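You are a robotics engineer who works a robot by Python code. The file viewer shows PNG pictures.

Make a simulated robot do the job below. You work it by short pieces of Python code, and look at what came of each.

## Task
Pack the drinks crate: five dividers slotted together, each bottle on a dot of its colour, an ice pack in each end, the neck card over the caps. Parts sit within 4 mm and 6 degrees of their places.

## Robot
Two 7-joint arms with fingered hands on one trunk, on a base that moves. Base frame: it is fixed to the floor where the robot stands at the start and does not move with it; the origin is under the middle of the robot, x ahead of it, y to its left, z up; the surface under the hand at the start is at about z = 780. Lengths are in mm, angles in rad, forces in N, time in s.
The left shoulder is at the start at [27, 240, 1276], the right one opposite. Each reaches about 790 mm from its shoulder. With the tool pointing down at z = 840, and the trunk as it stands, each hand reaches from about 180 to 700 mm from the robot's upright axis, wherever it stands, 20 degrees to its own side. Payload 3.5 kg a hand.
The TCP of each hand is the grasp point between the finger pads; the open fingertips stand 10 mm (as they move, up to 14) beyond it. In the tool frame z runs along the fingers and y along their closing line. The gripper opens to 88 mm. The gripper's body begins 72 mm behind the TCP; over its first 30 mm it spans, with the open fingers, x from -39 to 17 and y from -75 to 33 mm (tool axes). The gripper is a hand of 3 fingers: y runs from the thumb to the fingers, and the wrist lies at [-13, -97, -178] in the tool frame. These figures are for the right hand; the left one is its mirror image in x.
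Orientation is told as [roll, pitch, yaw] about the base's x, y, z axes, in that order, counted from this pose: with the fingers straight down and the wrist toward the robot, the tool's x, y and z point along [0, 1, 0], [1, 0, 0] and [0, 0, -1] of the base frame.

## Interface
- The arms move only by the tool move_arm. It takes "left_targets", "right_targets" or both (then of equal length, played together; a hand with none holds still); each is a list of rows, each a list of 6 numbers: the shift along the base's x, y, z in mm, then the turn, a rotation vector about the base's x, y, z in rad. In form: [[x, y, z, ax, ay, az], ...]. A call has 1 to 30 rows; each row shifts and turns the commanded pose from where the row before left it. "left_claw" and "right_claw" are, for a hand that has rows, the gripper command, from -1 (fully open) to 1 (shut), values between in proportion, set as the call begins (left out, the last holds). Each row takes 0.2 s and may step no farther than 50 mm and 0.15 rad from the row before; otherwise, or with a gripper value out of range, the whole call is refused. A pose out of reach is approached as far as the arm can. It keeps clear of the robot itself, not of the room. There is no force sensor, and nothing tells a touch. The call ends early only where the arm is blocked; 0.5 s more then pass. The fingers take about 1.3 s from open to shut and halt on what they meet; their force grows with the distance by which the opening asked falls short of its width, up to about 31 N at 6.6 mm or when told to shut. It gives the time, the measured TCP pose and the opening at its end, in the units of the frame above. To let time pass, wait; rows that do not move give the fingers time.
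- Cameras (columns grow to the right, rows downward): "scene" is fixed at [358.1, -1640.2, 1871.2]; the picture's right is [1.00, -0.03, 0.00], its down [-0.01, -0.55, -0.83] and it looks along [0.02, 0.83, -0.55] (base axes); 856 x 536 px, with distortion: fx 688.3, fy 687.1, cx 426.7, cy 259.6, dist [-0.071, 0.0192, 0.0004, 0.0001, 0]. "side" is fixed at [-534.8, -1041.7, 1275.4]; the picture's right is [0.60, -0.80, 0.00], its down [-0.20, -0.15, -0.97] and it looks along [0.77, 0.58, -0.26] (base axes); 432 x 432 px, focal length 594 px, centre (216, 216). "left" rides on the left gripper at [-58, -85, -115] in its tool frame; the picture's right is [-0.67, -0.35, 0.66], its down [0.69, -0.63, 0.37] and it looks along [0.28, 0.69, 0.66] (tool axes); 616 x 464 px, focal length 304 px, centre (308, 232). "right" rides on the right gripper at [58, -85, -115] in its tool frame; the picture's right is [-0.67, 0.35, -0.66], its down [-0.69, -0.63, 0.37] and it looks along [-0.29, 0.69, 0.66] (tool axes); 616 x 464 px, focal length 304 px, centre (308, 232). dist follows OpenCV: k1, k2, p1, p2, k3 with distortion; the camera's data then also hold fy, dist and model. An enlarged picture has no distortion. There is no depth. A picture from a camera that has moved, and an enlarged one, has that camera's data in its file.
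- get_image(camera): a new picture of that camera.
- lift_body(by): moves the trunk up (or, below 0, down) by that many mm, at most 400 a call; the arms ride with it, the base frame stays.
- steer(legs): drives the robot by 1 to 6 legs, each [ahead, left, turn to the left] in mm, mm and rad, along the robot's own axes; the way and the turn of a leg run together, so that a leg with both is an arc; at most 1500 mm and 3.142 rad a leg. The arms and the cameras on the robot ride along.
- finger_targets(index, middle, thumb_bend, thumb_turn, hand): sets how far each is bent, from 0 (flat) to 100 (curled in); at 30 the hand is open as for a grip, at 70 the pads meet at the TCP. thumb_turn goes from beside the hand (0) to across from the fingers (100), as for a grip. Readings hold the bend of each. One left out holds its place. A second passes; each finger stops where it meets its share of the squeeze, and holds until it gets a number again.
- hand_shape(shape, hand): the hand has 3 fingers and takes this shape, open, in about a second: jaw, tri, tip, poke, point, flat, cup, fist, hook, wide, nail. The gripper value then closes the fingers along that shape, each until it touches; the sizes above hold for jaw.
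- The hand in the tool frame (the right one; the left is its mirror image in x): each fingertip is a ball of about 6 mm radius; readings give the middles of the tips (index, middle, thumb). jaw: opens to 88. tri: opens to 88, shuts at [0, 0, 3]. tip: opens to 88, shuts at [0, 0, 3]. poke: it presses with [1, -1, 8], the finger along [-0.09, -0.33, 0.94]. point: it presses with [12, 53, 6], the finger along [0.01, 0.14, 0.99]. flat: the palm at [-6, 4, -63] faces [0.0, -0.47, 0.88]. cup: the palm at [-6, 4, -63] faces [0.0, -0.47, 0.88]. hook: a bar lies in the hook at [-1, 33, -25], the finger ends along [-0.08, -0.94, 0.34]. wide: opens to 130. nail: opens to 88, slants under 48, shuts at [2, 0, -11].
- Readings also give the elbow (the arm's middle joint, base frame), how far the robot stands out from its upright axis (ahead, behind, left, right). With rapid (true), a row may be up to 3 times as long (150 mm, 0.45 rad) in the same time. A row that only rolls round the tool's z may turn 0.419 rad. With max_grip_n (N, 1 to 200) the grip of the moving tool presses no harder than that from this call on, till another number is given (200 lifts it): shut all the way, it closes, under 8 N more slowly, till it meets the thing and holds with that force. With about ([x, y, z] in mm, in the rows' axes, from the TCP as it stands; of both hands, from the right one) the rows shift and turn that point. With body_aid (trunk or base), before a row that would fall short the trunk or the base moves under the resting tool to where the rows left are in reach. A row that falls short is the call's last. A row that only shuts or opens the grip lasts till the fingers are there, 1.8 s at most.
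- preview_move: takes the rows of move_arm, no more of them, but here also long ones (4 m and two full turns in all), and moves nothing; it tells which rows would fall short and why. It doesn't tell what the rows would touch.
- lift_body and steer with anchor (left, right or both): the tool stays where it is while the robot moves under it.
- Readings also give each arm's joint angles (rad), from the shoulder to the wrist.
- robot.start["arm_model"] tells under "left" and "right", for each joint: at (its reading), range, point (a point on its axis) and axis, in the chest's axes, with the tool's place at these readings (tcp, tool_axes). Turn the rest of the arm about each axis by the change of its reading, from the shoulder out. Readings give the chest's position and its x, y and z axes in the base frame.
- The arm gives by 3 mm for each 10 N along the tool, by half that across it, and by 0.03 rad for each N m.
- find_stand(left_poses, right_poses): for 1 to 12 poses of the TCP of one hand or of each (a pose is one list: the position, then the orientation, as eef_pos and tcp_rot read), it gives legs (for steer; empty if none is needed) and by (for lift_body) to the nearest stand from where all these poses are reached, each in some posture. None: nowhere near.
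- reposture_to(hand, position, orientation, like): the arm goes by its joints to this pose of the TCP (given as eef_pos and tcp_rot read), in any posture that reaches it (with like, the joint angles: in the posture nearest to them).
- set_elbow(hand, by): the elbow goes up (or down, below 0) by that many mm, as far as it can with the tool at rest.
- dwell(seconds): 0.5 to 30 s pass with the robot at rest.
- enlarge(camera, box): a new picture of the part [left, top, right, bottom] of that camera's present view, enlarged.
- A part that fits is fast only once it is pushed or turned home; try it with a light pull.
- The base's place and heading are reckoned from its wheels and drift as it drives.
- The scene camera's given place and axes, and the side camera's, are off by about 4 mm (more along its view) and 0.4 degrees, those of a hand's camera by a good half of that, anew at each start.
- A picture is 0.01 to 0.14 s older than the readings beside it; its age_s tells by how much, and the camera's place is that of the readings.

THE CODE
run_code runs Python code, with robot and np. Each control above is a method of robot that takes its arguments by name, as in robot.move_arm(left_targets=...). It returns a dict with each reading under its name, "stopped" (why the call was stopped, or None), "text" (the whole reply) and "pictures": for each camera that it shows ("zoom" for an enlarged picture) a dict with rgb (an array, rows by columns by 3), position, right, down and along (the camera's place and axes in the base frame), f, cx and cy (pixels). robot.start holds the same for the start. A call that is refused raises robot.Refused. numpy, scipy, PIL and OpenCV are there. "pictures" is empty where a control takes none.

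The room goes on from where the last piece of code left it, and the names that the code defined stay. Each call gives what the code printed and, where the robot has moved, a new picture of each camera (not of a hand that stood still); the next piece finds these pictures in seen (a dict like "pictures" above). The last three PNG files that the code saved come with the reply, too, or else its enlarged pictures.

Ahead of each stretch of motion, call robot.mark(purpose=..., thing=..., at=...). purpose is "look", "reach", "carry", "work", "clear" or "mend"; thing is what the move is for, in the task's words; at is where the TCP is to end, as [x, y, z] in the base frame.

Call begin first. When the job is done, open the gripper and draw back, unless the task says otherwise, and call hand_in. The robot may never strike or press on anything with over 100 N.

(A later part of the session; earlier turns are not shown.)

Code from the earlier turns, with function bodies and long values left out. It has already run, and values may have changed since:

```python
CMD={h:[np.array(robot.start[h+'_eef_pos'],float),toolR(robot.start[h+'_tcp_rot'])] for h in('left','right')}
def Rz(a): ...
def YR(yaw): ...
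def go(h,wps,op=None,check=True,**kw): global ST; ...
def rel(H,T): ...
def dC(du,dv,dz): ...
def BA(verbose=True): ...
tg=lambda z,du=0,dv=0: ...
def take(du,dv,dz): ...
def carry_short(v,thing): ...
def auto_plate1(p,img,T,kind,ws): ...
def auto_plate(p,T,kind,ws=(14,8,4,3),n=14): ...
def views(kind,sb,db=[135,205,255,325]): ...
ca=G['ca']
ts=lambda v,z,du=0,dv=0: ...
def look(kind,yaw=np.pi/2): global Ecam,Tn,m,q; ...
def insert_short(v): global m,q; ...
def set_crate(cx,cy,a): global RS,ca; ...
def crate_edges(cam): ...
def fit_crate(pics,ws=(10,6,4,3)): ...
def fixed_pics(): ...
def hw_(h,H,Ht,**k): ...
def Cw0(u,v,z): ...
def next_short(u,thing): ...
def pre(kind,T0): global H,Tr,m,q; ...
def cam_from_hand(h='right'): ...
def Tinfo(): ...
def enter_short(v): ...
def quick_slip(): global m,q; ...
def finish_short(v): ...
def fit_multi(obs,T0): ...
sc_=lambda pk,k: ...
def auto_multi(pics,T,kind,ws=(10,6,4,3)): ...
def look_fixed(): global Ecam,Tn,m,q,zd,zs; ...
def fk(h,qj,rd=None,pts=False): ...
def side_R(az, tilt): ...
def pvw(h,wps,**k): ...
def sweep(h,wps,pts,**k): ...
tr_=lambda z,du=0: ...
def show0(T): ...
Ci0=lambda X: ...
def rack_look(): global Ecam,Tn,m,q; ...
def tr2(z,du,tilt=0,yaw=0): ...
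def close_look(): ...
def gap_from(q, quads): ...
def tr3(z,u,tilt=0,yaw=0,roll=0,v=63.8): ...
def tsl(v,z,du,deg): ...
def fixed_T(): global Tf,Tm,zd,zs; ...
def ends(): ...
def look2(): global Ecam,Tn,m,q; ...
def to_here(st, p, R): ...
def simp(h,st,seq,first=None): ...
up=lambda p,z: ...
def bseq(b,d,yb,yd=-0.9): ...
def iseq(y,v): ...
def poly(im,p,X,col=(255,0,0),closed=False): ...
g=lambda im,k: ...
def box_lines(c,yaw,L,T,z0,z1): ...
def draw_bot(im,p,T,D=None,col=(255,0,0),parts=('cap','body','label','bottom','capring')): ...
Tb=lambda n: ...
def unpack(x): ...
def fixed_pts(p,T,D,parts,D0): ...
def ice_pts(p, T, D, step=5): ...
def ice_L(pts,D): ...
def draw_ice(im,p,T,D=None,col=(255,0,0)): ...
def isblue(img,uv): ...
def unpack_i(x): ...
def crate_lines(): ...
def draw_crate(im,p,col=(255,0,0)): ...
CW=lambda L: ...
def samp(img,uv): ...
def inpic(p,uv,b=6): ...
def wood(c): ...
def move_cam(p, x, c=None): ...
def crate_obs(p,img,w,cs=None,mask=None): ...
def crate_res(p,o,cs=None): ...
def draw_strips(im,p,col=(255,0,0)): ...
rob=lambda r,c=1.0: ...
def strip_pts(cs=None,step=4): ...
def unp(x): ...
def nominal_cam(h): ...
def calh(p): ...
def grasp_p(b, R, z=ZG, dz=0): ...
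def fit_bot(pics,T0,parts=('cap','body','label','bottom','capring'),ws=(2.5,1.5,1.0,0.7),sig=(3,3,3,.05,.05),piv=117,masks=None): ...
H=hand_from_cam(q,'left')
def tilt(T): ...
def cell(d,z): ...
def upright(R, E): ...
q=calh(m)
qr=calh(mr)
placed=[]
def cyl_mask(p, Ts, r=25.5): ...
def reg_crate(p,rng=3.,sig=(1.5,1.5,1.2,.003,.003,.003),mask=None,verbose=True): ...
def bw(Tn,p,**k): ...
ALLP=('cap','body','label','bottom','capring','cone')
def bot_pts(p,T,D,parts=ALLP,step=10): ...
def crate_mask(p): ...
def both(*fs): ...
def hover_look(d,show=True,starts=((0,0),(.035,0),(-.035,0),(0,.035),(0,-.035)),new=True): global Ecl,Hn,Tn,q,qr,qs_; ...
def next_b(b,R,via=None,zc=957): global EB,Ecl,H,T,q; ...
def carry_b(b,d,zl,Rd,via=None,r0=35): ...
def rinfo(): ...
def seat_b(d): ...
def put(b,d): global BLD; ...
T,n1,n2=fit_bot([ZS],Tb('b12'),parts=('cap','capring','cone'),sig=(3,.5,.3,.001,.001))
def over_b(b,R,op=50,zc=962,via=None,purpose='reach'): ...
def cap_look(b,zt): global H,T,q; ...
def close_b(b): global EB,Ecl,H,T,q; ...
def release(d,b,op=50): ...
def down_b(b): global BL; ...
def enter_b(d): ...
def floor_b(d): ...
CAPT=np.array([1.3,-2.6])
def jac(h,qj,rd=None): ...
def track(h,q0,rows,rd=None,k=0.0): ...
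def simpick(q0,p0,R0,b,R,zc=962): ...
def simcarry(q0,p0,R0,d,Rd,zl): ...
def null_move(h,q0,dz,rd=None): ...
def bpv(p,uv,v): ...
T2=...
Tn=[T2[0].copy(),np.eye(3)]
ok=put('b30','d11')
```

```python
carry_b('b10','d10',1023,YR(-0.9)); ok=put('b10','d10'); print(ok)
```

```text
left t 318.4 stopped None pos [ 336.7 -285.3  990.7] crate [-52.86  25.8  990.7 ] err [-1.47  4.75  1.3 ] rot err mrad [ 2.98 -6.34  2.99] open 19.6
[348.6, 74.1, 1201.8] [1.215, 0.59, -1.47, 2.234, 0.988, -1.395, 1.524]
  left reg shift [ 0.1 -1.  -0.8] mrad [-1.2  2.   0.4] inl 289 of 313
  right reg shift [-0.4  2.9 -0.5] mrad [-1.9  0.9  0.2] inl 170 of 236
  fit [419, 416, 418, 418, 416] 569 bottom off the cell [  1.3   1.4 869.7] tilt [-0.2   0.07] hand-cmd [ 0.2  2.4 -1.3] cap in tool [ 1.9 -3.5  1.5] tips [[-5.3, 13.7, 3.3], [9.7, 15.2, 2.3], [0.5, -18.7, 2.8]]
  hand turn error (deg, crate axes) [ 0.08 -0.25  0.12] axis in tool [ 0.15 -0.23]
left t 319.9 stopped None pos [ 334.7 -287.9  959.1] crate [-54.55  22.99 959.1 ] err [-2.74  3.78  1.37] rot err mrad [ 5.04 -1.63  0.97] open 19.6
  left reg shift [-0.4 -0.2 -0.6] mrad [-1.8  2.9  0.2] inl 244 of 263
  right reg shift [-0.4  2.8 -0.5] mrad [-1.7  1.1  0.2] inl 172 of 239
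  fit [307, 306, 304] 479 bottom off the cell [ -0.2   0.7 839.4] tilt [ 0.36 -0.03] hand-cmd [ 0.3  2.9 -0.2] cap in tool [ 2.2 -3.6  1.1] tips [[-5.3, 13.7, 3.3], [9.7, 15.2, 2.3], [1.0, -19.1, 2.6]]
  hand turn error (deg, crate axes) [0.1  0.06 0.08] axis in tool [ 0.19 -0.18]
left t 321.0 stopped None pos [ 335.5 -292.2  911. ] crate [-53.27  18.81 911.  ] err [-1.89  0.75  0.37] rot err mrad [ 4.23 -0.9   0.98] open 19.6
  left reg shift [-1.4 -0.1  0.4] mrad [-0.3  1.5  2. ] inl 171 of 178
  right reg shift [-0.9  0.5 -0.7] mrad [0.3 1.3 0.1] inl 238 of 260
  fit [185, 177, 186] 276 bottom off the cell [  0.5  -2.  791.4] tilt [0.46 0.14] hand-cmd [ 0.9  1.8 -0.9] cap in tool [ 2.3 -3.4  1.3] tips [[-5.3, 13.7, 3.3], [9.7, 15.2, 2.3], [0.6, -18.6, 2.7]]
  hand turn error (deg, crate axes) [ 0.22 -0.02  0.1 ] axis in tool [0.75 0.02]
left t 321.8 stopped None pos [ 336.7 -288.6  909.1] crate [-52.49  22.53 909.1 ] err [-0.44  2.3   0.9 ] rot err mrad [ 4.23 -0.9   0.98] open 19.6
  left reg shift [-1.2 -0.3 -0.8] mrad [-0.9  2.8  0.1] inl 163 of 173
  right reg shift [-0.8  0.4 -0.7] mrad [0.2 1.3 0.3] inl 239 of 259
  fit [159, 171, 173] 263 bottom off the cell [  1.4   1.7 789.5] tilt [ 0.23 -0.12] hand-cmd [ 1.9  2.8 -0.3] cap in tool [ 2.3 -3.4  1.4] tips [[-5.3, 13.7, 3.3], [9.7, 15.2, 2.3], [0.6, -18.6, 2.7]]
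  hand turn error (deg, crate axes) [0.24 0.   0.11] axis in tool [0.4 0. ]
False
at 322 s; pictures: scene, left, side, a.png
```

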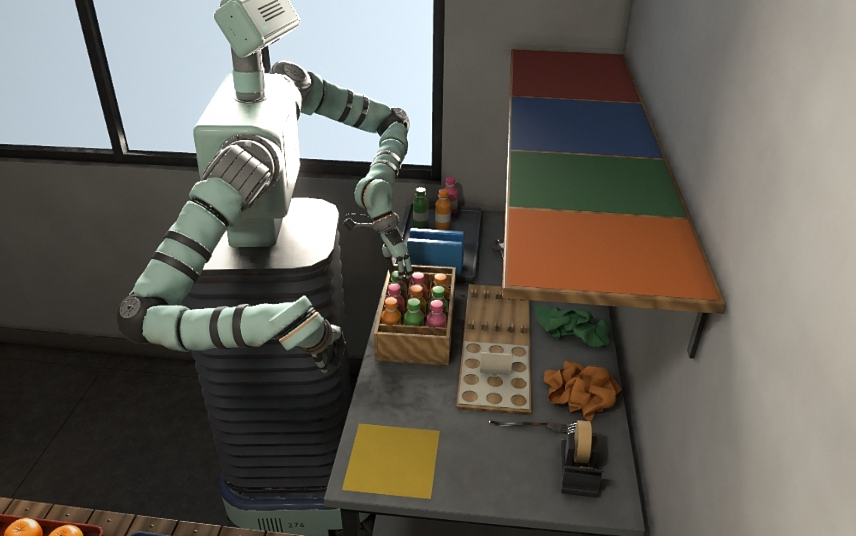

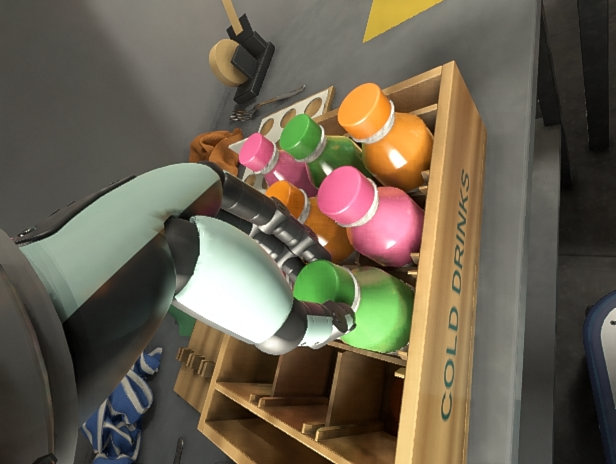

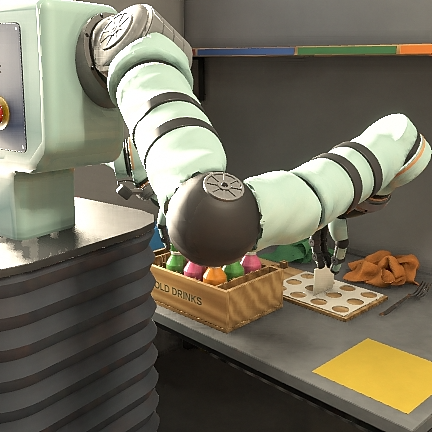

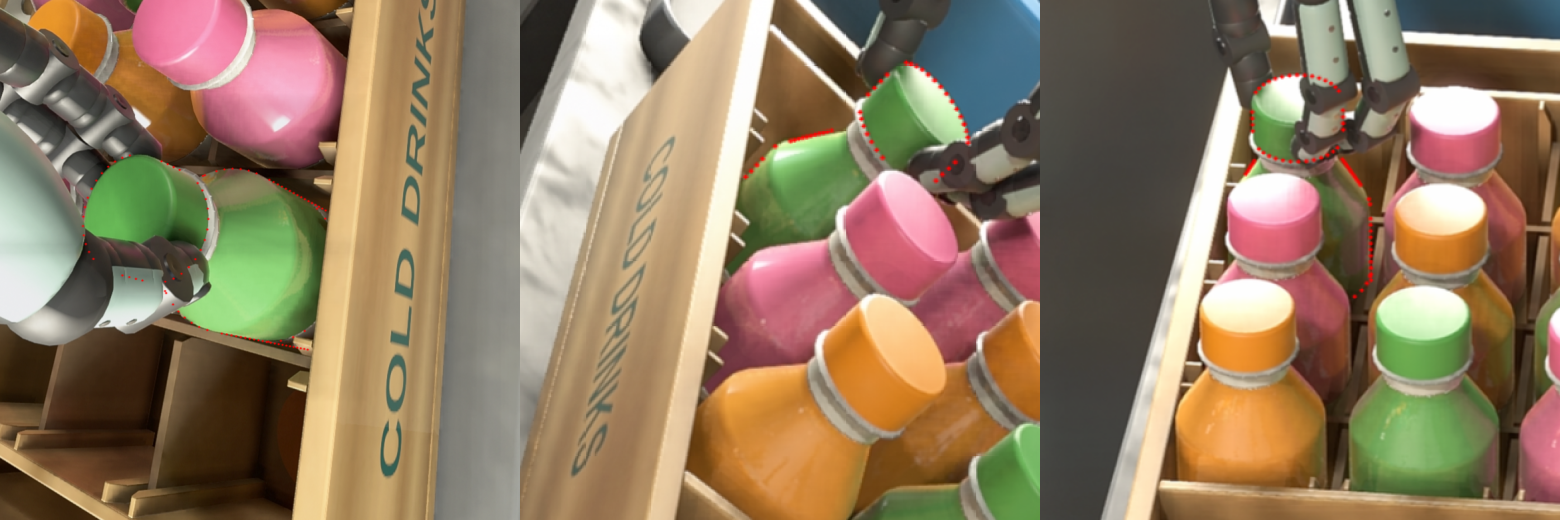

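```python
def refit_all(pics,lst,show=True):
    out=[]
    for i,(n,t) in enumerate(lst):
        others=[tt for j,(nn,tt) in enumerate(lst) if j!=i]; mk=[both(cyl_mask(p,others,23.5),crate_mask(p)) for p in pics]
        T2,n1,n2=fit_bot(pics,[t[0]*[1,1,0]+[0,0,789.3],np.eye(3)],parts=ALLP,ws=(1.8,1.2,0.7),sig=(3,3,.3,.0003,.0003),masks=mk); out.append((n,T2))
        if show: print(n,(Rz(-ca)@(T2[0]-cell(n,0))).round(1),n1,n2,'was',(Rz(-ca)@(t[0]-cell(n,0)))[:2].round(1))
    return out
c=Tn[0]+100*Tn[1][:,2]
o=refit_all([q,qr,qs_],placed+[('d10',[c,np.eye(3)])])
```

```text
d32 [ -0.8  -0.4 789. ] 163 215 was [-1.3 -0.9]
d31 [ -0.3   0.3 789. ] 166 215 was [-0.4  0.4]
d30 [ -0.2  -1.  789. ] 164 207 was [-0.1 -0.8]
d22 [ -0.5   0.3 789.2] 139 164 was [0.  0.3]
d21 [ -0.1   0.6 788.8] 154 190 was [ 0.3 -0. ]
d12 [  0.5  -0.2 789.1] 128 156 was [1. 0.]
d20 [  1.1   1.4 788.7] 199 265 was [ 1.3 -0.5]
d11 [ -0.7   0.4 789.1] 120 156 was [0.7 1. ]
d10 [  1.9   1.5 789.5] 153 263 was [1.8 1.5]
at 322 s; pictures: none, as the robot has not moved
```

```python
p0=CMD['left'][0]; dd=dC(-1.6,-1.2,0)
go('left',[dict(p=p0+dd*0.6+[0,0,2.2],v=18,r=0.5),dict(p=p0+dd+[0,0,1.2],v=18,r=0.5),dict(p=p0+dd+[0,0,-0.6],v=18)],acc=150)
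e,fr=hover_look('d10',starts=((0,0),(.02,0),(0,.02))); rinfo()
```

```text
left t 322.5 stopped None pos [ 334.8 -289.2  909.3] crate [-54.31  21.71 909.3 ] err [-0.61  2.71  1.7 ] rot err mrad [ 4.23 -0.9   0.98] open 19.6
  left reg shift [ 0.4  0.4 -0.2] mrad [-0.3  1.7  1.3] inl 163 of 169
  right reg shift [-0.5  0.  -0.7] mrad [0.4 1.5 1.1] inl 218 of 245
  fit [195, 198, 199] 269 bottom off the cell [ -1.5  -0.4 789.8] tilt [0.65 0.26] hand-cmd [1.4 2.7 0.7] cap in tool [ 2.3 -3.4  1.6] tips [[-5.3, 13.7, 3.3], [9.7, 15.2, 2.3], [0.6, -18.6, 2.7]]
  hand turn error (deg, crate axes) [ 0.22 -0.01  0.12] axis in tool [0.95 0.05]
at 322 s; pictures: scene, left, side, a.png
```

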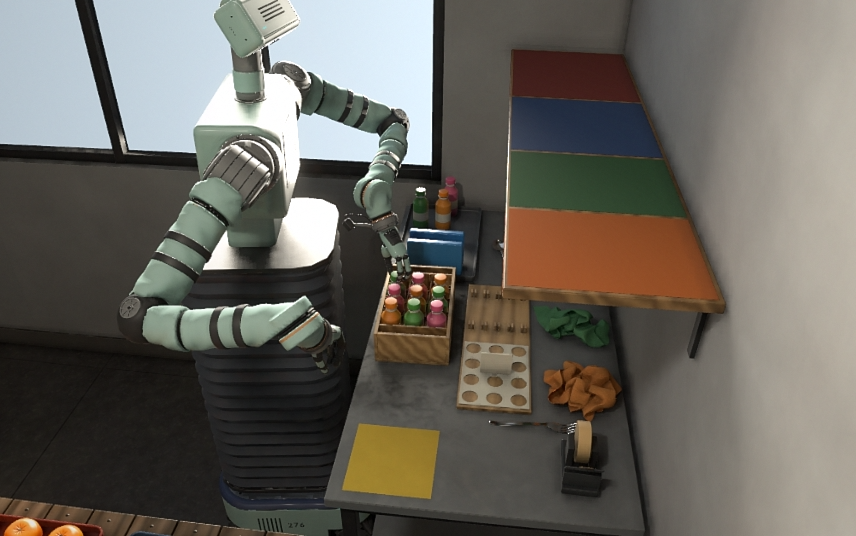

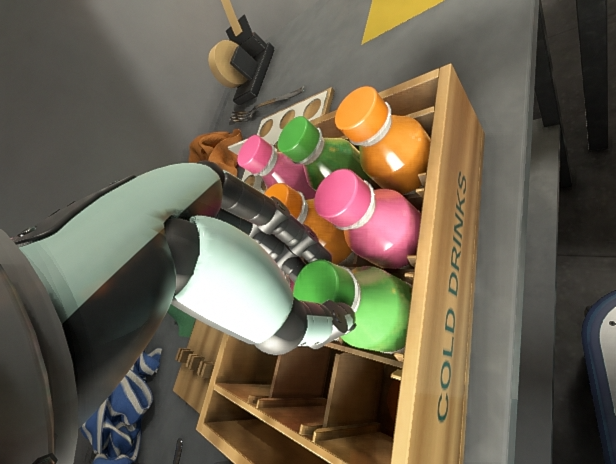

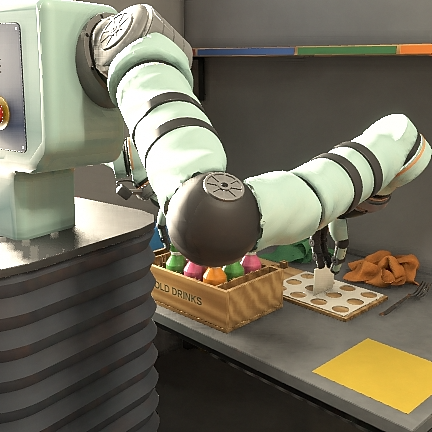

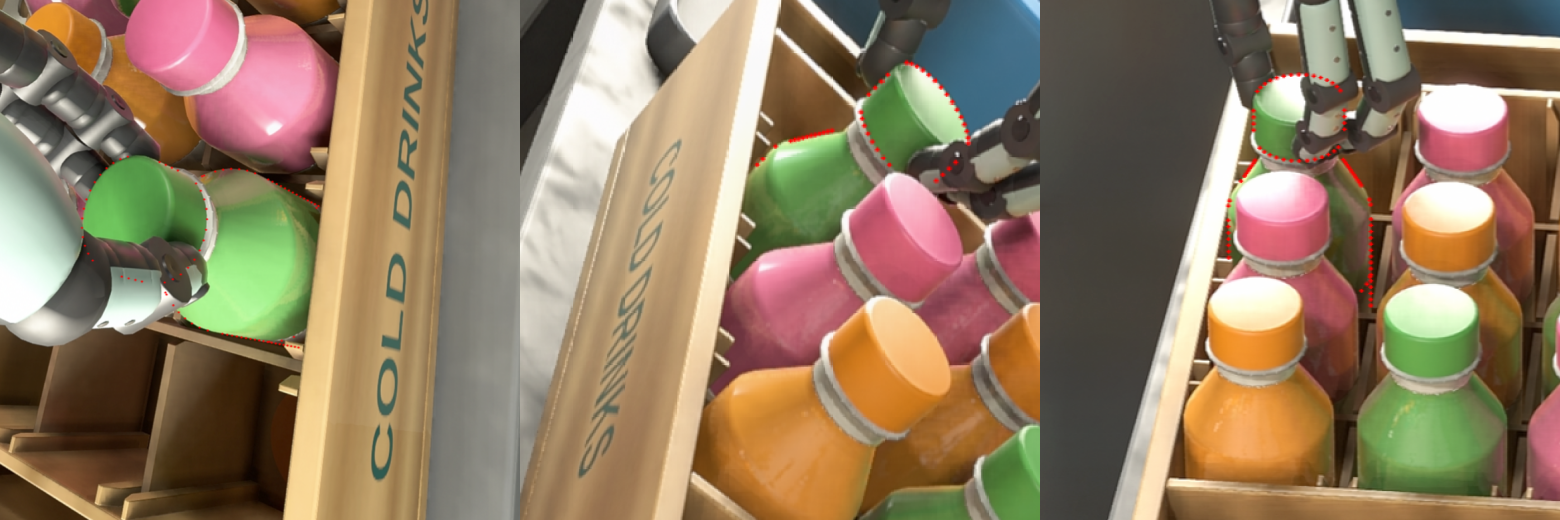

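```python
placed[:]=[(n,[t[0]*[1,1,0]+[0,0,789.3],np.eye(3)]) for n,t in o[:-1]]
release('d10','b10'); over_b('b20',YR(-0.05),op=None); down_b('b20'); close_b('b20')
```

```text
left t 323.9 stopped None pos [ 334.5 -289.1  909.1] crate [-54.61  21.78 909.1 ] err [-0.91  2.81  1.5 ] rot err mrad [ 4.23 -0.9   0.98] open 49.9
  tips [[-5.1, 31.5, 4.2], [10.2, 31.0, 3.7], [-0.5, -30.9, 2.8]]
left t 327.1 stopped None pos [402.8 153.4 931. ] crate [-37.38 469.19 931.  ] err [-4.84  4.7   1.42] rot err mrad [ 8.94 -1.45  0.  ] open 50.3
[129.8, 286.3, 1301.3] [0.761, 1.672, -1.447, 2.093, 0.529, -0.569, 1.539] [429.0, 241.0, 604.0, 586.0]
  cap in tool [-2.1  0.2 28.6] 188 207 true hand-cmd [-3.2  5.6  0.7] open 50.3
left t 328.9 stopped None pos [408.2 146.4 904.9] crate [-31.21 462.85 904.9 ] err [-1.84  2.23  1.31] rot err mrad [ 8.94 -1.45  0.  ] open 50.3
  cap in tool [ 5.  -4.6  3.4] 159 192 true hand-cmd [-1.3  2.9  1.4] open 50.3
Traceback (most recent call last):
  File "code157", line 2, in <module>
    release('d10','b10'); over_b('b20',YR(-0.05),op=None); down_b('b20'); close_b('b20')
                                                           ~~~~~~^^^^^^^
  File "code140", line 10, in down_b
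    if abs(c[0]-CAPT[0])>3.3 or abs(c[1]-CAPT[1])>3.5 or abs(c[2]-2.6)>2.6: raise RuntimeError('off')
                                                                            ^^^^^^^^^^^^^^^^^^^^^^^^^
RuntimeError: off
at 329 s; pictures: scene, left, side, b.png
```

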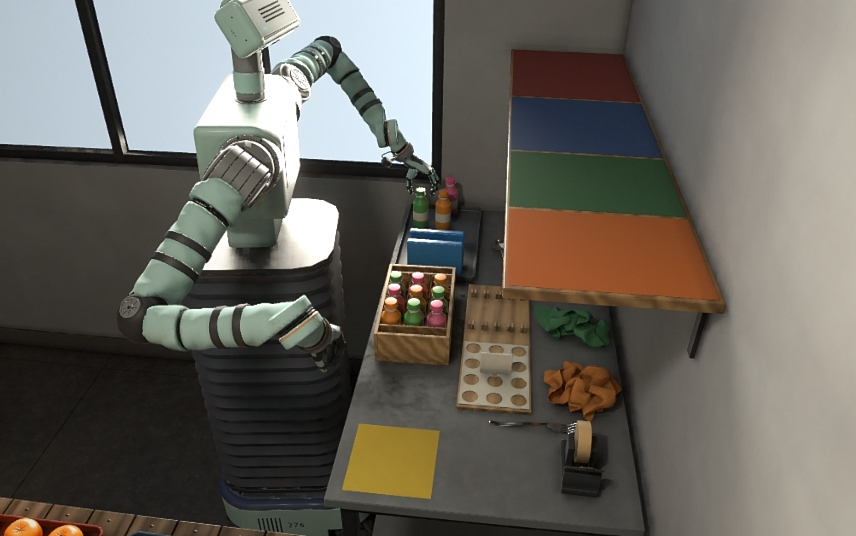

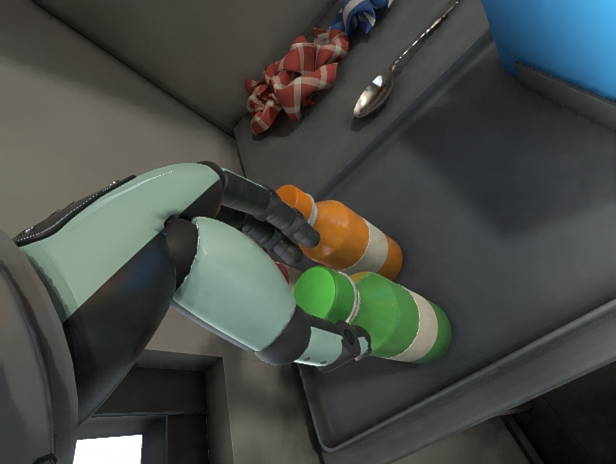

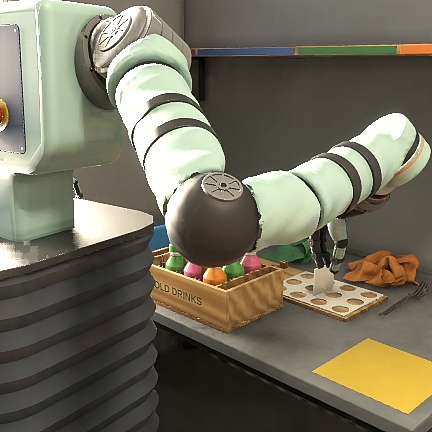

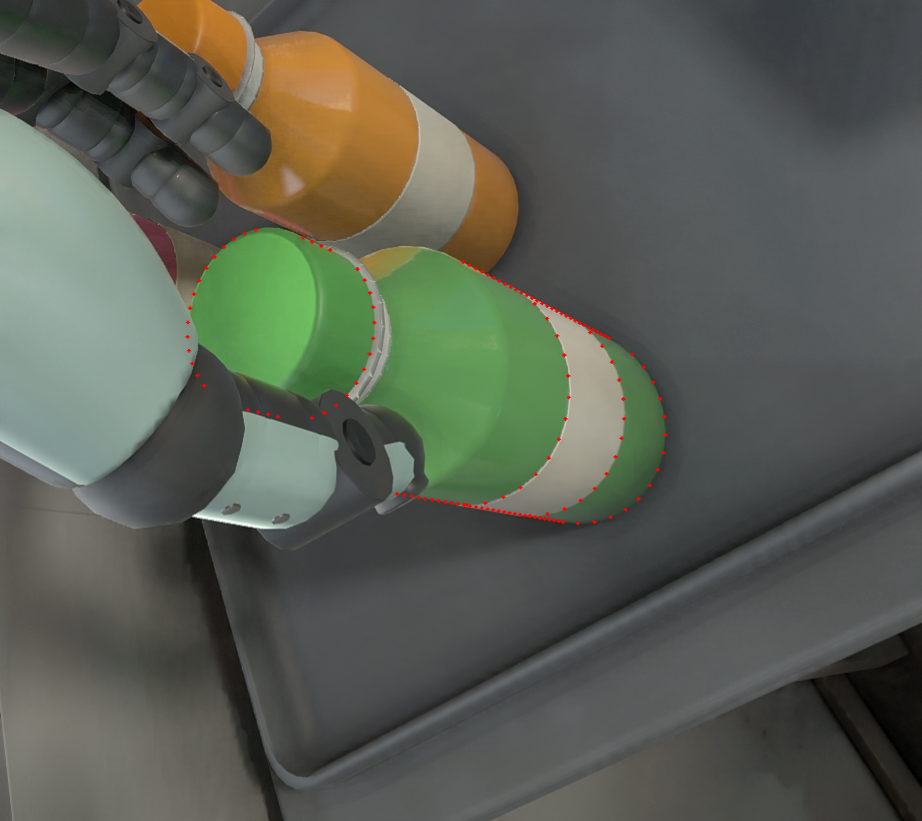

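```python
c=rel(H,[T[0]+117*T[1][:,2],np.eye(3)])[0]; d=H[1]@(c-[CAPT[0]+0.3,CAPT[1],2.6]); print(CAPT,d.round(1))
go('left',[dict(p=CMD['left'][0]+0.85*d,v=30)],acc=300)
c,hb=cap_look('b20',3)
if abs(c[0]-CAPT[0])>3.3 or abs(c[1]-CAPT[1])>3.5 or abs(c[2]-2.6)>2.6: raise RuntimeError('off')
close_b('b20')
```

```text
[ 1.3 -2.6] [-1.8  3.5 -0.7]
left t 329.5 stopped None pos [407.8 147.7 903.9] crate [-31.76 464.1  903.9 ] err [-0.73  0.53  0.93] rot err mrad [ 8.94 -1.45  0.  ] open 50.3
  cap in tool [ 3.2 -4.   2.9] 158 187 true hand-cmd [-0.1  1.7  1.6] open 50.3
left t 331.4 stopped None pos [407.7 147.8 903.9] crate [-31.87 464.18 903.9 ] err [-0.83  0.63  0.93] rot err mrad [ 8.94 -1.45  0.  ] open 19.5
  tips [[-4.7, 14.1, 3.4], [9.0, 14.6, 4.1], [-0.4, -20.2, 2.8]]
  gripped: tilt [ 0.31 -0.17] 165 195 cap in tool [ 2.9 -3.3  2.7]
at 331 s; pictures: scene, left, side, b.png
```

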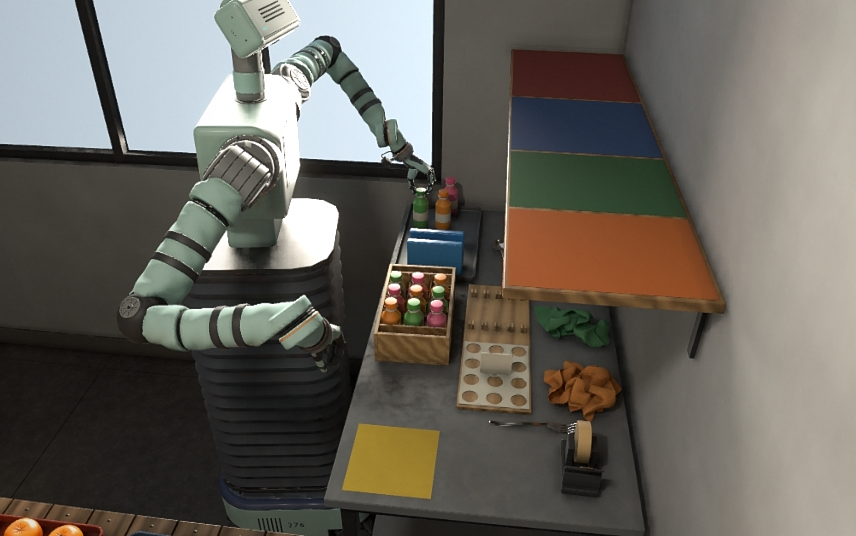

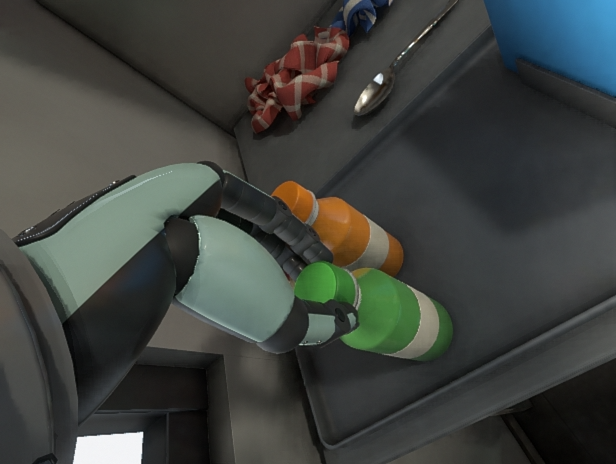

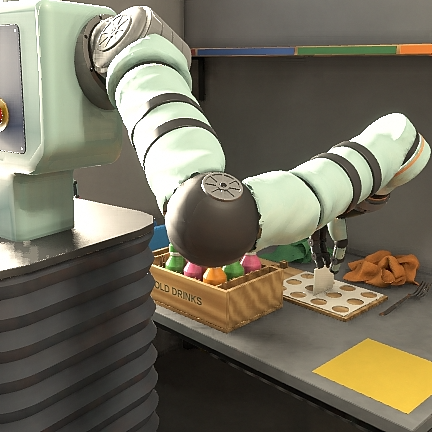

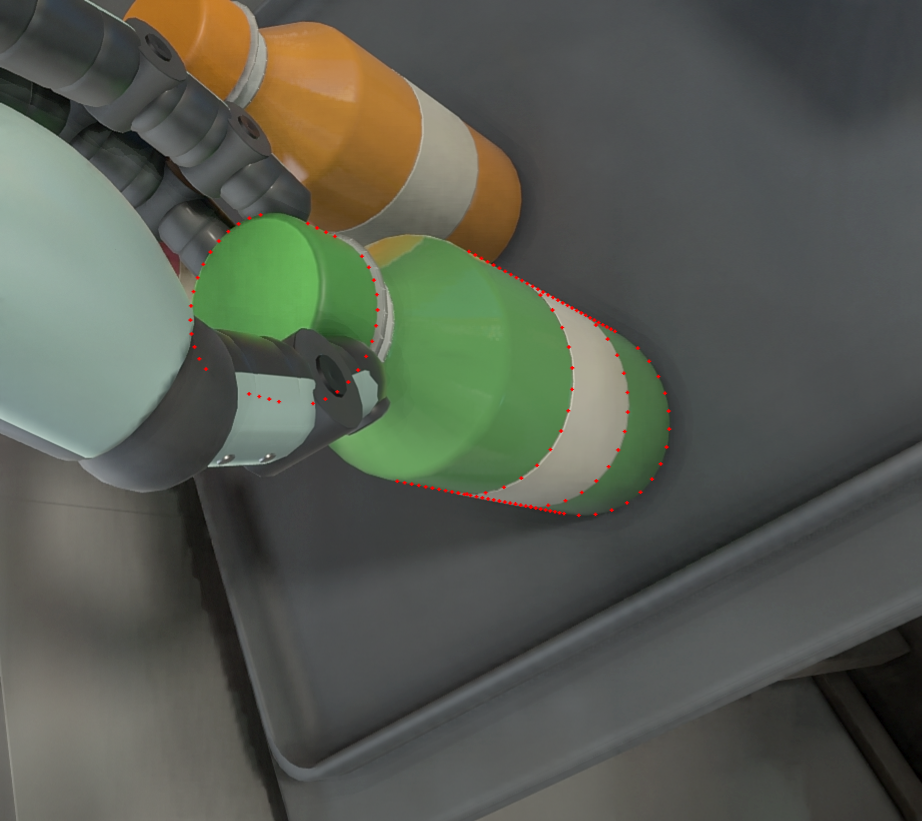

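```python
carry_b('b20','d02',1024,YR(-0.9)); ok=put('b20','d02'); print(ok)
```

```text
left t 335.4 stopped None pos [ 447.7 -249.5  992.1] crate [ 53.31  74.07 992.1 ] err [-0.86  0.64  1.63] rot err mrad [ 8.95 -4.34  1.03] open 19.7
[347.4, 108.7, 1240.6] [1.297, 0.74, -1.466, 1.955, 1.115, -0.995, 1.084]
  left reg shift [-0.1 -0.3  0.8] mrad [-1.8  0.6  1.1] inl 174 of 176
  right reg shift [-1.   1.4  0.3] mrad [-0.2  0.4 -0.1] inl 203 of 229
  fit [421, 407, 418, 413, 415] 534 bottom off the cell [  0.   -0.9 872.3] tilt [1.11 0.28] hand-cmd [0.5 0.3 1.2] cap in tool [ 4.2 -3.2  2.4] tips [[-5.2, 12.5, 2.6], [10.2, 14.7, 3.9], [-0.8, -19.1, 1.8]]
  hand turn error (deg, crate axes) [ 0.36 -0.06  0.14] axis in tool [1.57 0.62]
left t 336.9 stopped None pos [ 444.4 -249.1  956.7] crate [ 49.99  74.09 956.7 ] err [-2.15  2.4   0.6 ] rot err mrad [ 5.42 -4.4   2.27] open 19.7
  left reg shift [-0.5  0.2  0.5] mrad [-1.1  1.1  1. ] inl 164 of 164
  right reg shift [-0.6  1.1  0.2] mrad [-0.1  1.1  0.8] inl 198 of 221
  fit [332, 337, 346] 454 bottom off the cell [ -1.   -0.5 837.2] tilt [0.28 0.45] hand-cmd [-0.   2.4  0.5] cap in tool [ 4.2 -3.4  2.5] tips [[-5.2, 12.5, 2.6], [10.2, 14.7, 3.9], [-0.8, -19.1, 1.8]]
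  hand turn error (deg, crate axes) [ 0.36 -0.18  0.14] axis in tool [2.17 0.58]
left t 338.0 stopped None pos [ 447.1 -250.1  911.7] crate [ 52.79  73.4  911.7 ] err [-0.32  2.51  0.53] rot err mrad [ 7.68 -2.6   1.36] open 19.0
  left reg shift [-0.9  0.3 -0. ] mrad [-1.1  1.9  0.5] inl 165 of 169
  right reg shift [-0.5  0.9  0.1] mrad [-0.2  1.   1.1] inl 214 of 234
  fit [210, 202, 206] 324 bottom off the cell [  2.8  -0.1 791.9] tilt [-0.47  0.35] hand-cmd [1.1 3.2 0.3] cap in tool [ 4.5 -3.5  2.7] tips [[-5.2, 12.5, 2.6], [10.2, 14.7, 3.9], [-0.8, -18.5, 0.8]]
  hand turn error (deg, crate axes) [0.26 0.03 0.05] axis in tool [ 1.87 -0.08]
left t 338.6 stopped None pos [ 443.7 -250.5  909. ] crate [ 49.45  72.62 909.  ] err [-0.98  1.72  0.71] rot err mrad [ 7.68 -2.6   1.36] open 19.0
  left reg shift [-0.3  1.1  0.4] mrad [-1.2  1.7  1.3] inl 163 of 166
  right reg shift [-0.8  1.1  0.1] mrad [0.1 0.9 0.3] inl 213 of 240
  fit [194, 199, 189] 295 bottom off the cell [ -0.6  -1.4 789.6] tilt [-0.15  0.65] hand-cmd [1.1 2.5 0.9] cap in tool [ 4.5 -3.5  2.7] tips [[-5.2, 12.5, 2.6], [10.2, 14.7, 3.9], [-0.8, -18.5, 0.8]]
  hand turn error (deg, crate axes) [ 0.34 -0.06  0.07] axis in tool [ 2.42 -0.05]
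True
at 339 s; pictures: scene, left, side, a.png
```

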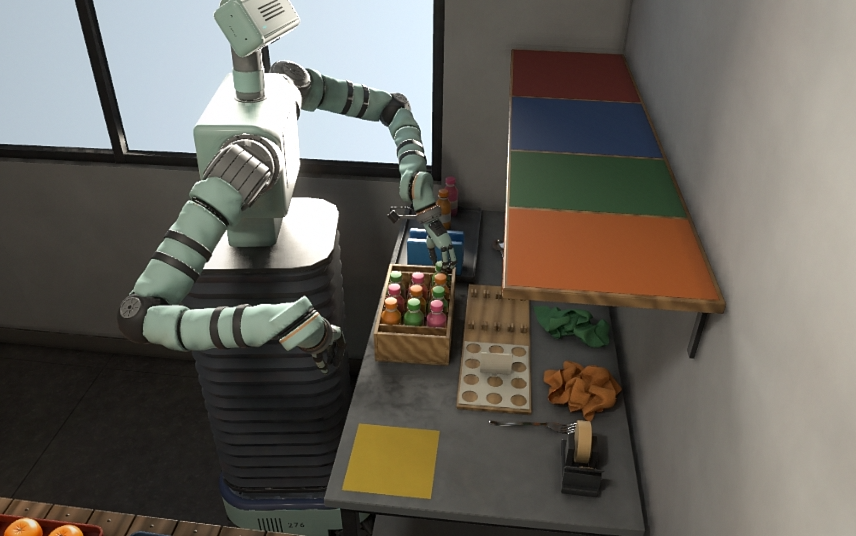

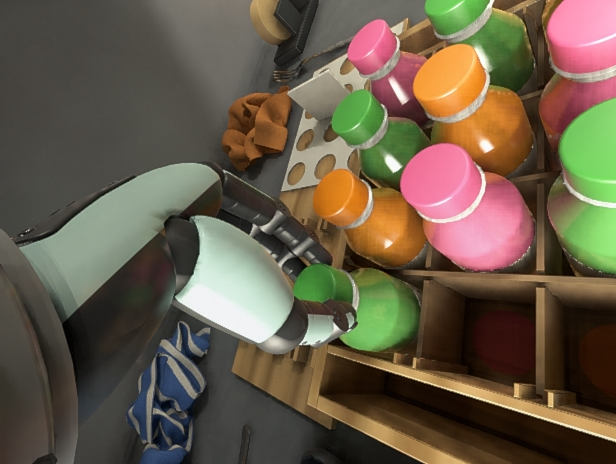

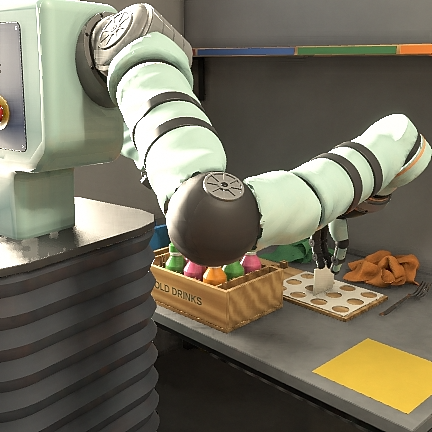

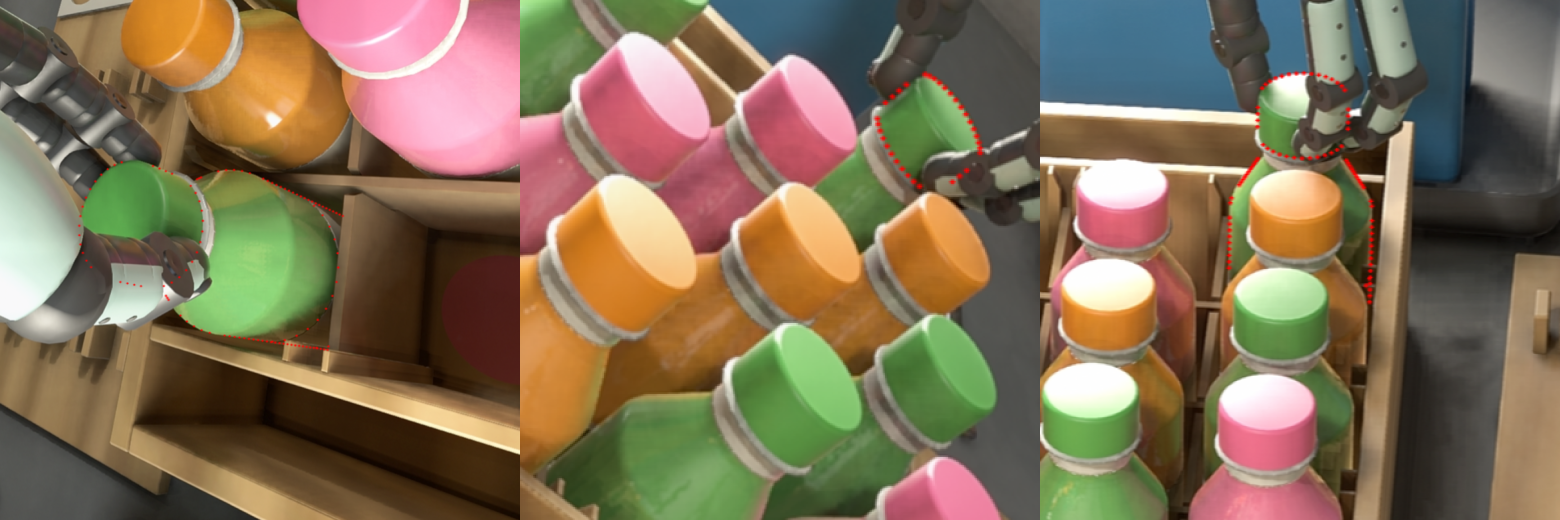

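```python
release('d02','b20'); over_b('b31',YR(0.15),op=None); down_b('b31'); close_b('b31')
```

```text
left t 340.2 stopped None pos [ 443.3 -250.7  908.8] crate [ 49.08  72.37 908.8 ] err [-1.38  1.52  0.51] rot err mrad [ 7.68 -2.6   1.36] open 50.3
  tips [[-4.8, 31.0, 3.0], [8.8, 31.1, 3.1], [0.6, -32.2, 2.2]]
left t 344.1 stopped None pos [500.9 222.9 929.4] crate [ 52.13 549.45 929.4 ] err [-0.45  3.14  0.36] rot err mrad [8.75 2.35 3.  ] open 50.5
[174.3, 270.4, 1276.3] [0.86, 1.478, -1.407, 1.637, 0.981, -0.546, 1.208] [527.0, 241.0, 585.0, 585.0]
  cap in tool [-0.9 -4.8 26.6] 184 203 true hand-cmd [ 1.   4.5 -0.7] open 50.5
left t 345.1 stopped None pos [497.4 218.  904.9] crate [ 49.21 544.18 904.9 ] err [-1.83  1.72 -0.07] rot err mrad [8.75 2.35 3.  ] open 50.5
  cap in tool [ 3.1 -0.4  2.6] 160 198 true hand-cmd [-0.6  3.8 -0.8] open 50.5
left t 346.8 stopped None pos [497.4 218.1 904.5] crate [ 49.2  544.28 904.5 ] err [-1.83  1.82 -0.47] rot err mrad [8.75 2.35 3.  ] open 23.7
  tips [[-4.7, 15.1, 3.0], [8.3, 17.1, 3.5], [-0.2, -19.2, 1.6]]
  gripped: tilt [-0.03 -0.07] 161 193 cap in tool [ 3.1 -3.   2.2]
at 347 s; pictures: scene, left, side, b.png
```

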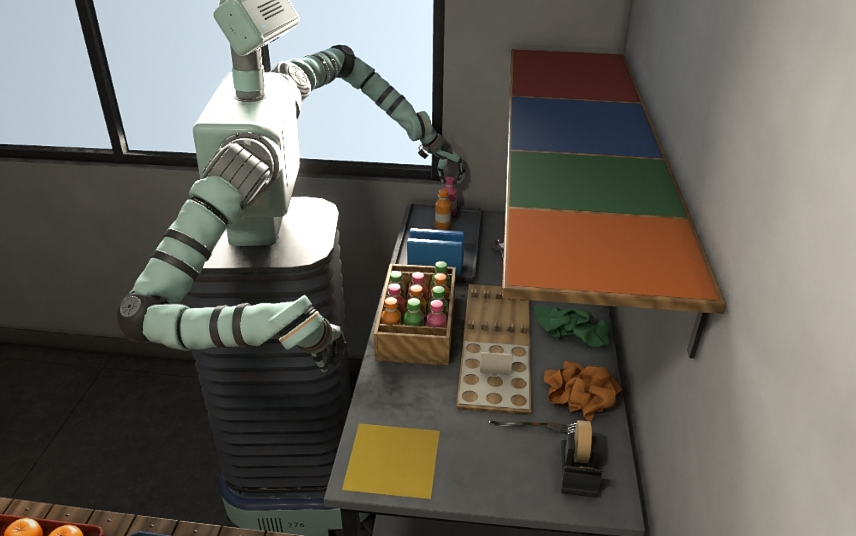

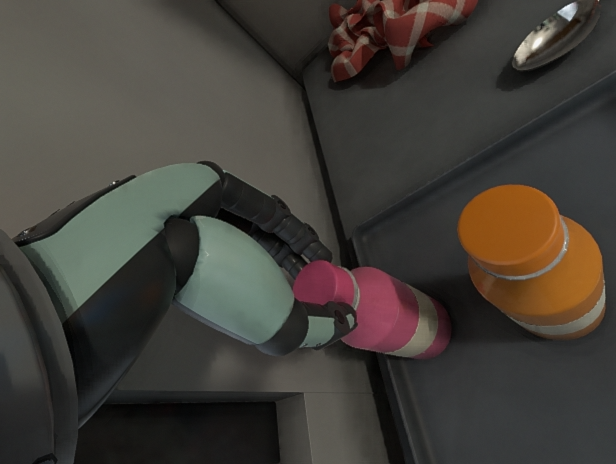

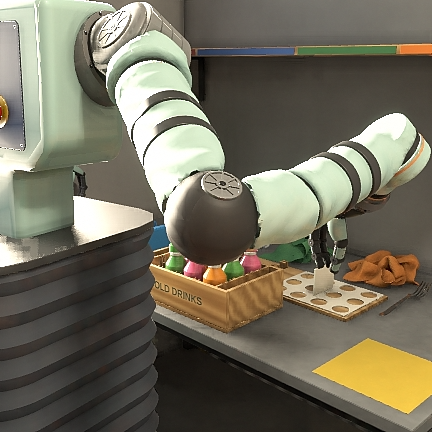

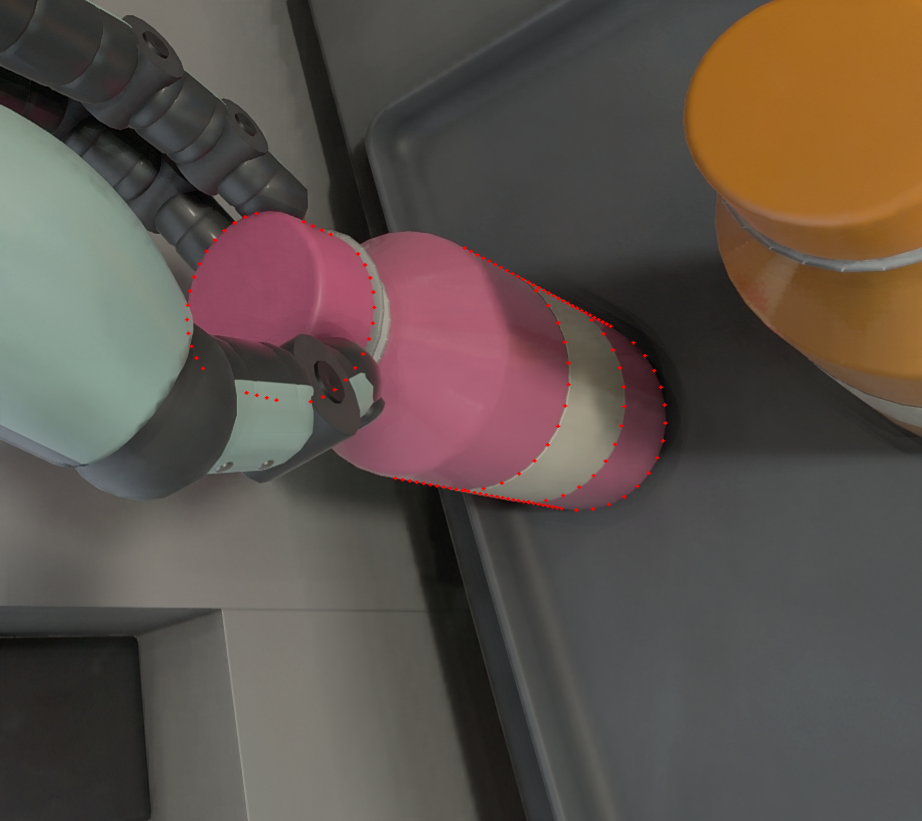

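```python
carry_b('b31','d01',1050,YR(-0.9),r0=28); ok=put('b31','d01'); print(ok)
```

```text
left t 351.2 stopped None pos [ 395.4 -241.1  992. ] crate [  0.4   76.43 992.  ] err [-0.27  2.88  2.04] rot err mrad [ 9.8  -2.34 -0.07] open 20.2
[337.7, 119.2, 1225.9] [1.236, 0.773, -1.45, 2.152, 1.042, -1.148, 1.251]
  left reg shift [-1.2 -1.7 -0. ] mrad [-2.4  1.7  0.6] inl 203 of 225
  right reg shift [-0.1  1.3 -0.8] mrad [ 0.6  2.  -0.3] inl 189 of 219
  fit [398, 402, 402, 405, 404] 532 bottom off the cell [  2.3   0.2 871.6] tilt [0.59 0.43] hand-cmd [1.3 1.9 0.9] cap in tool [ 4.6 -2.2  2.3] tips [[-4.9, 13.9, 3.9], [9.9, 16.5, 2.9], [0.9, -17.7, 1.1]]
  hand turn error (deg, crate axes) [ 0.4  -0.09 -0.01] axis in tool [ 1.53 -0.33]
left t 352.6 stopped None pos [ 391.2 -243.3  957. ] crate [ -3.53  73.76 957.  ] err [-1.6   2.02  0.75] rot err mrad [ 3.86 -6.3  -1.06] open 20.2
  left reg shift [-1.5 -0.1  0.9] mrad [-0.8  1.4 -0.3] inl 211 of 221
  right reg shift [-0.3  1.6 -0.7] mrad [ 0.7  1.9 -0.5] inl 207 of 227
  fit [299, 319, 310] 459 bottom off the cell [  0.3  -1.3 837.5] tilt [-0.02  0.5 ] hand-cmd [0.7 2.1 0.5] cap in tool [ 4.7 -2.2  2.4] tips [[-4.9, 13.9, 3.9], [9.9, 16.5, 2.9], [0.9, -17.7, 1.1]]
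  hand turn error (deg, crate axes) [ 0.15 -0.36 -0.04] axis in tool [ 1.88 -0.32]
left t 353.8 stopped None pos [ 391.6 -242.9  913.8] crate [ -3.17  74.21 913.8 ] err [-1.49  2.74  2.83] rot err mrad [ 3.8  -5.25 -1.13] open 20.2
  left reg shift [-1.2  0.1  0.2] mrad [-0.8  2.   0.5] inl 197 of 208
  right reg shift [-0.1  1.4 -0.6] mrad [0.6 2.  0.2] inl 202 of 224
  fit [213, 217, 217] 305 bottom off the cell [  1.5  -0.  793.9] tilt [-0.2  -0.04] hand-cmd [1.4 2.3 2.3] cap in tool [ 4.8 -2.5  2.5] tips [[-4.9, 13.9, 3.9], [9.9, 16.5, 2.9], [0.9, -17.7, 1.1]]
  hand turn error (deg, crate axes) [ 0.31 -0.17 -0.08] axis in tool [ 1.69 -0.68]
left t 354.4 stopped None pos [ 390.6 -243.9  908.5] crate [ -4.05  73.1  908.5 ] err [-0.96  1.53  2.48] rot err mrad [ 3.8  -5.25 -1.13] open 20.5
  left reg shift [ 0.4 -0.9  0.4] mrad [-2.   0.8  0.6] inl 186 of 196
  right reg shift [ 0.2  1.2 -0.6] mrad [0.5 2.  0.6] inl 214 of 234
  fit [206, 208, 209] 280 bottom off the cell [ -1.4  -1.7 789.4] tilt [0.23 0.66] hand-cmd [0.7 2.  3.1] cap in tool [ 4.9 -2.4  3. ] tips [[-4.9, 13.9, 3.9], [9.1, 16.6, 3.1], [0.9, -17.7, 1.1]]
  hand turn error (deg, crate axes) [ 0.24 -0.22 -0.06] axis in tool [ 2.48 -0.79]
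False
at 354 s; pictures: scene, left, side, a.png
```

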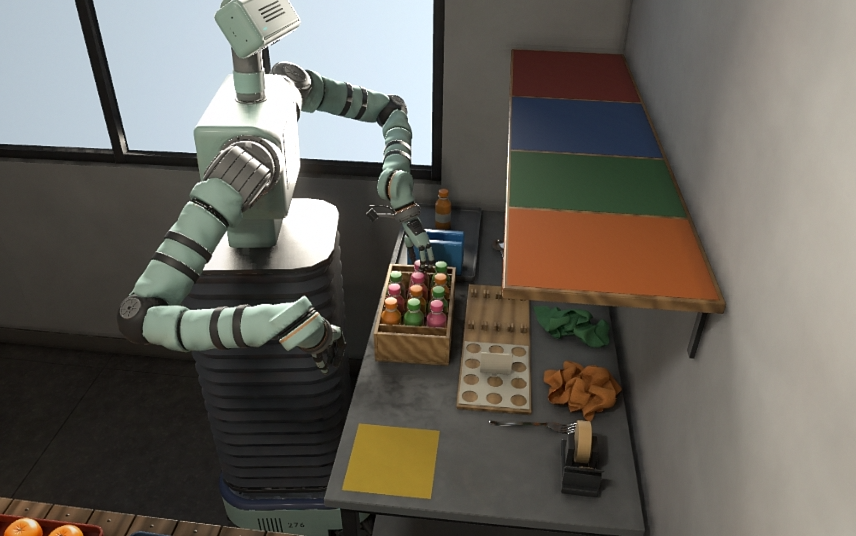

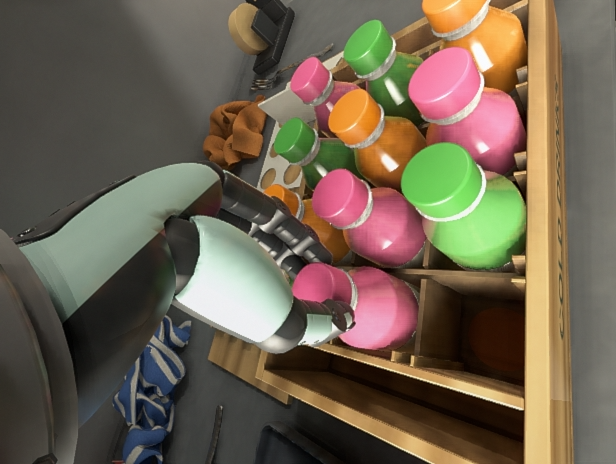

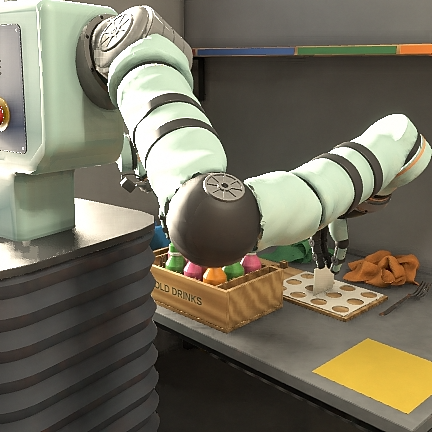

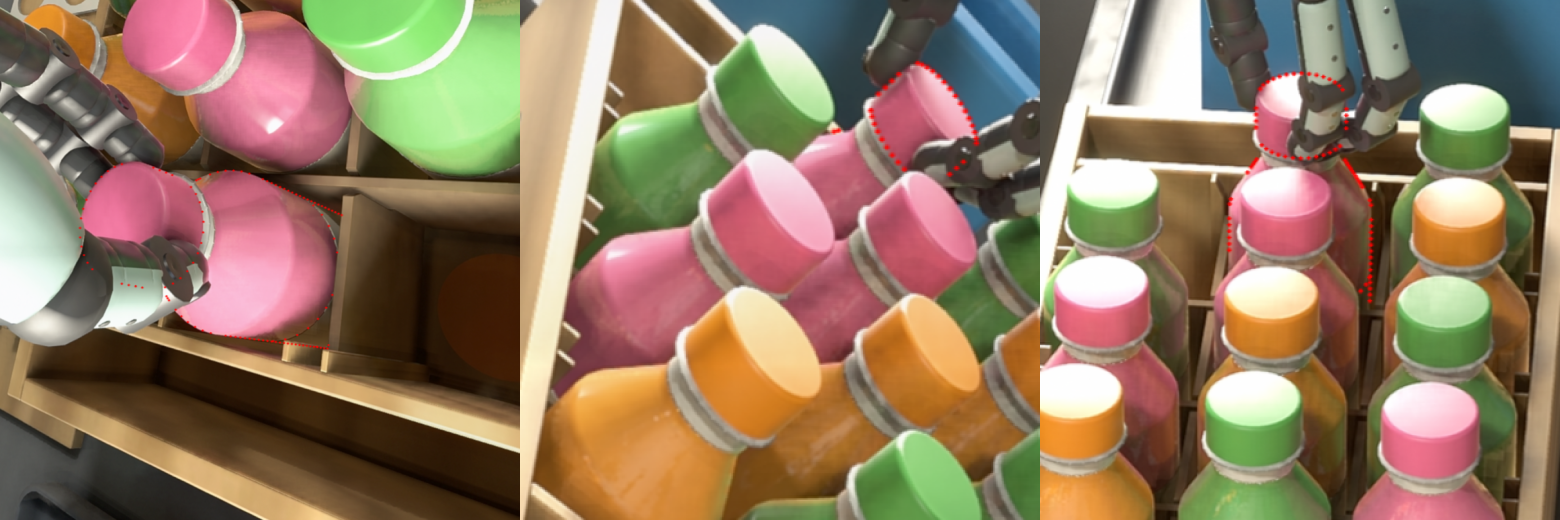

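```python
c=Tn[0]+100*Tn[1][:,2]
o=refit_all([q,qr,qs_],placed+[('d01',[c,np.eye(3)])])
```

```text
d32 [ -0.9  -0.7 789.2] 162 183 was [-0.8 -0.4]
d31 [ -0.3   0.  789.2] 163 193 was [-0.3  0.3]
d30 [ -0.2  -1.3 789.2] 163 187 was [-0.2 -1. ]
d22 [ -0.5   0.4 789.1] 157 194 was [-0.5  0.3]
d21 [ -0.    0.2 789.1] 156 175 was [-0.1  0.6]
d12 [  0.5   0.  789.1] 158 185 was [ 0.5 -0.2]
d20 [  1.    0.8 789.2] 129 162 was [1.1 1.4]
d11 [ -0.8   0.5 789. ] 232 263 was [-0.7  0.4]
d10 [ -1.8   0.1 789. ] 191 266 was [-1.5 -0.4]
d02 [ -1.3  -1.3 789.1] 110 151 was [-0.6 -1.4]
d01 [ -1.1  -0.8 789.5] 173 283 was [-1.  -0.5]
at 354 s; pictures: none, as the robot has not moved
```

```python
placed[:]=[(n,[t[0]*[1,1,0]+[0,0,789.3],np.eye(3)]) for n,t in o[:-1]]
release('d01','b31'); over_b('b21',YR(-0.05),op=None); down_b('b21'); close_b('b21')
```

```text
left t 355.9 stopped None pos [ 391.  -243.6  908.1] crate [ -3.69  73.44 908.1 ] err [-0.56  1.83  2.08] rot err mrad [ 3.8  -5.25 -1.13] open 49.8
  tips [[-5.2, 31.4, 3.2], [9.1, 31.5, 2.7], [0.4, -31.8, 2.7]]
left t 359.5 stopped None pos [473.8 137.3 929.4] crate [ 35.   461.31 929.4 ] err [-1.75 -0.74 -0.16] rot err mrad [10.09  1.49 -1.01] open 50.2
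[173.9, 273.5, 1274.9] [0.859, 1.485, -1.41, 1.888, 0.799, -0.625, 1.326] [499.0, 241.0, 591.0, 586.0]
  cap in tool [ 3.3 -1.6 28.3] 184 202 true hand-cmd [-1.9  0.5  0.4] open 50.2
left t 360.5 stopped None pos [473.9 140.8 904.6] crate [ 34.7 464.8 904.6] err [-2.5   1.8   0.67] rot err mrad [10.09  1.49 -1.01] open 50.2
  cap in tool [ 1.3 -3.   2.5] 172 201 true hand-cmd [-1.4  1.6  0.4] open 50.2
left t 362.4 stopped None pos [474.4 140.8 904.5] crate [ 35.2  464.86 904.5 ] err [-2.    1.8   0.57] rot err mrad [10.09  1.49 -1.01] open 21.7
  tips [[-4.7, 14.9, 3.3], [8.2, 15.9, 2.9], [0.6, -18.8, 1.7]]
  gripped: tilt [0.53 0.26] 170 192 cap in tool [ 2.  -2.2  1.8]
at 362 s; pictures: scene, left, side, b.png
```

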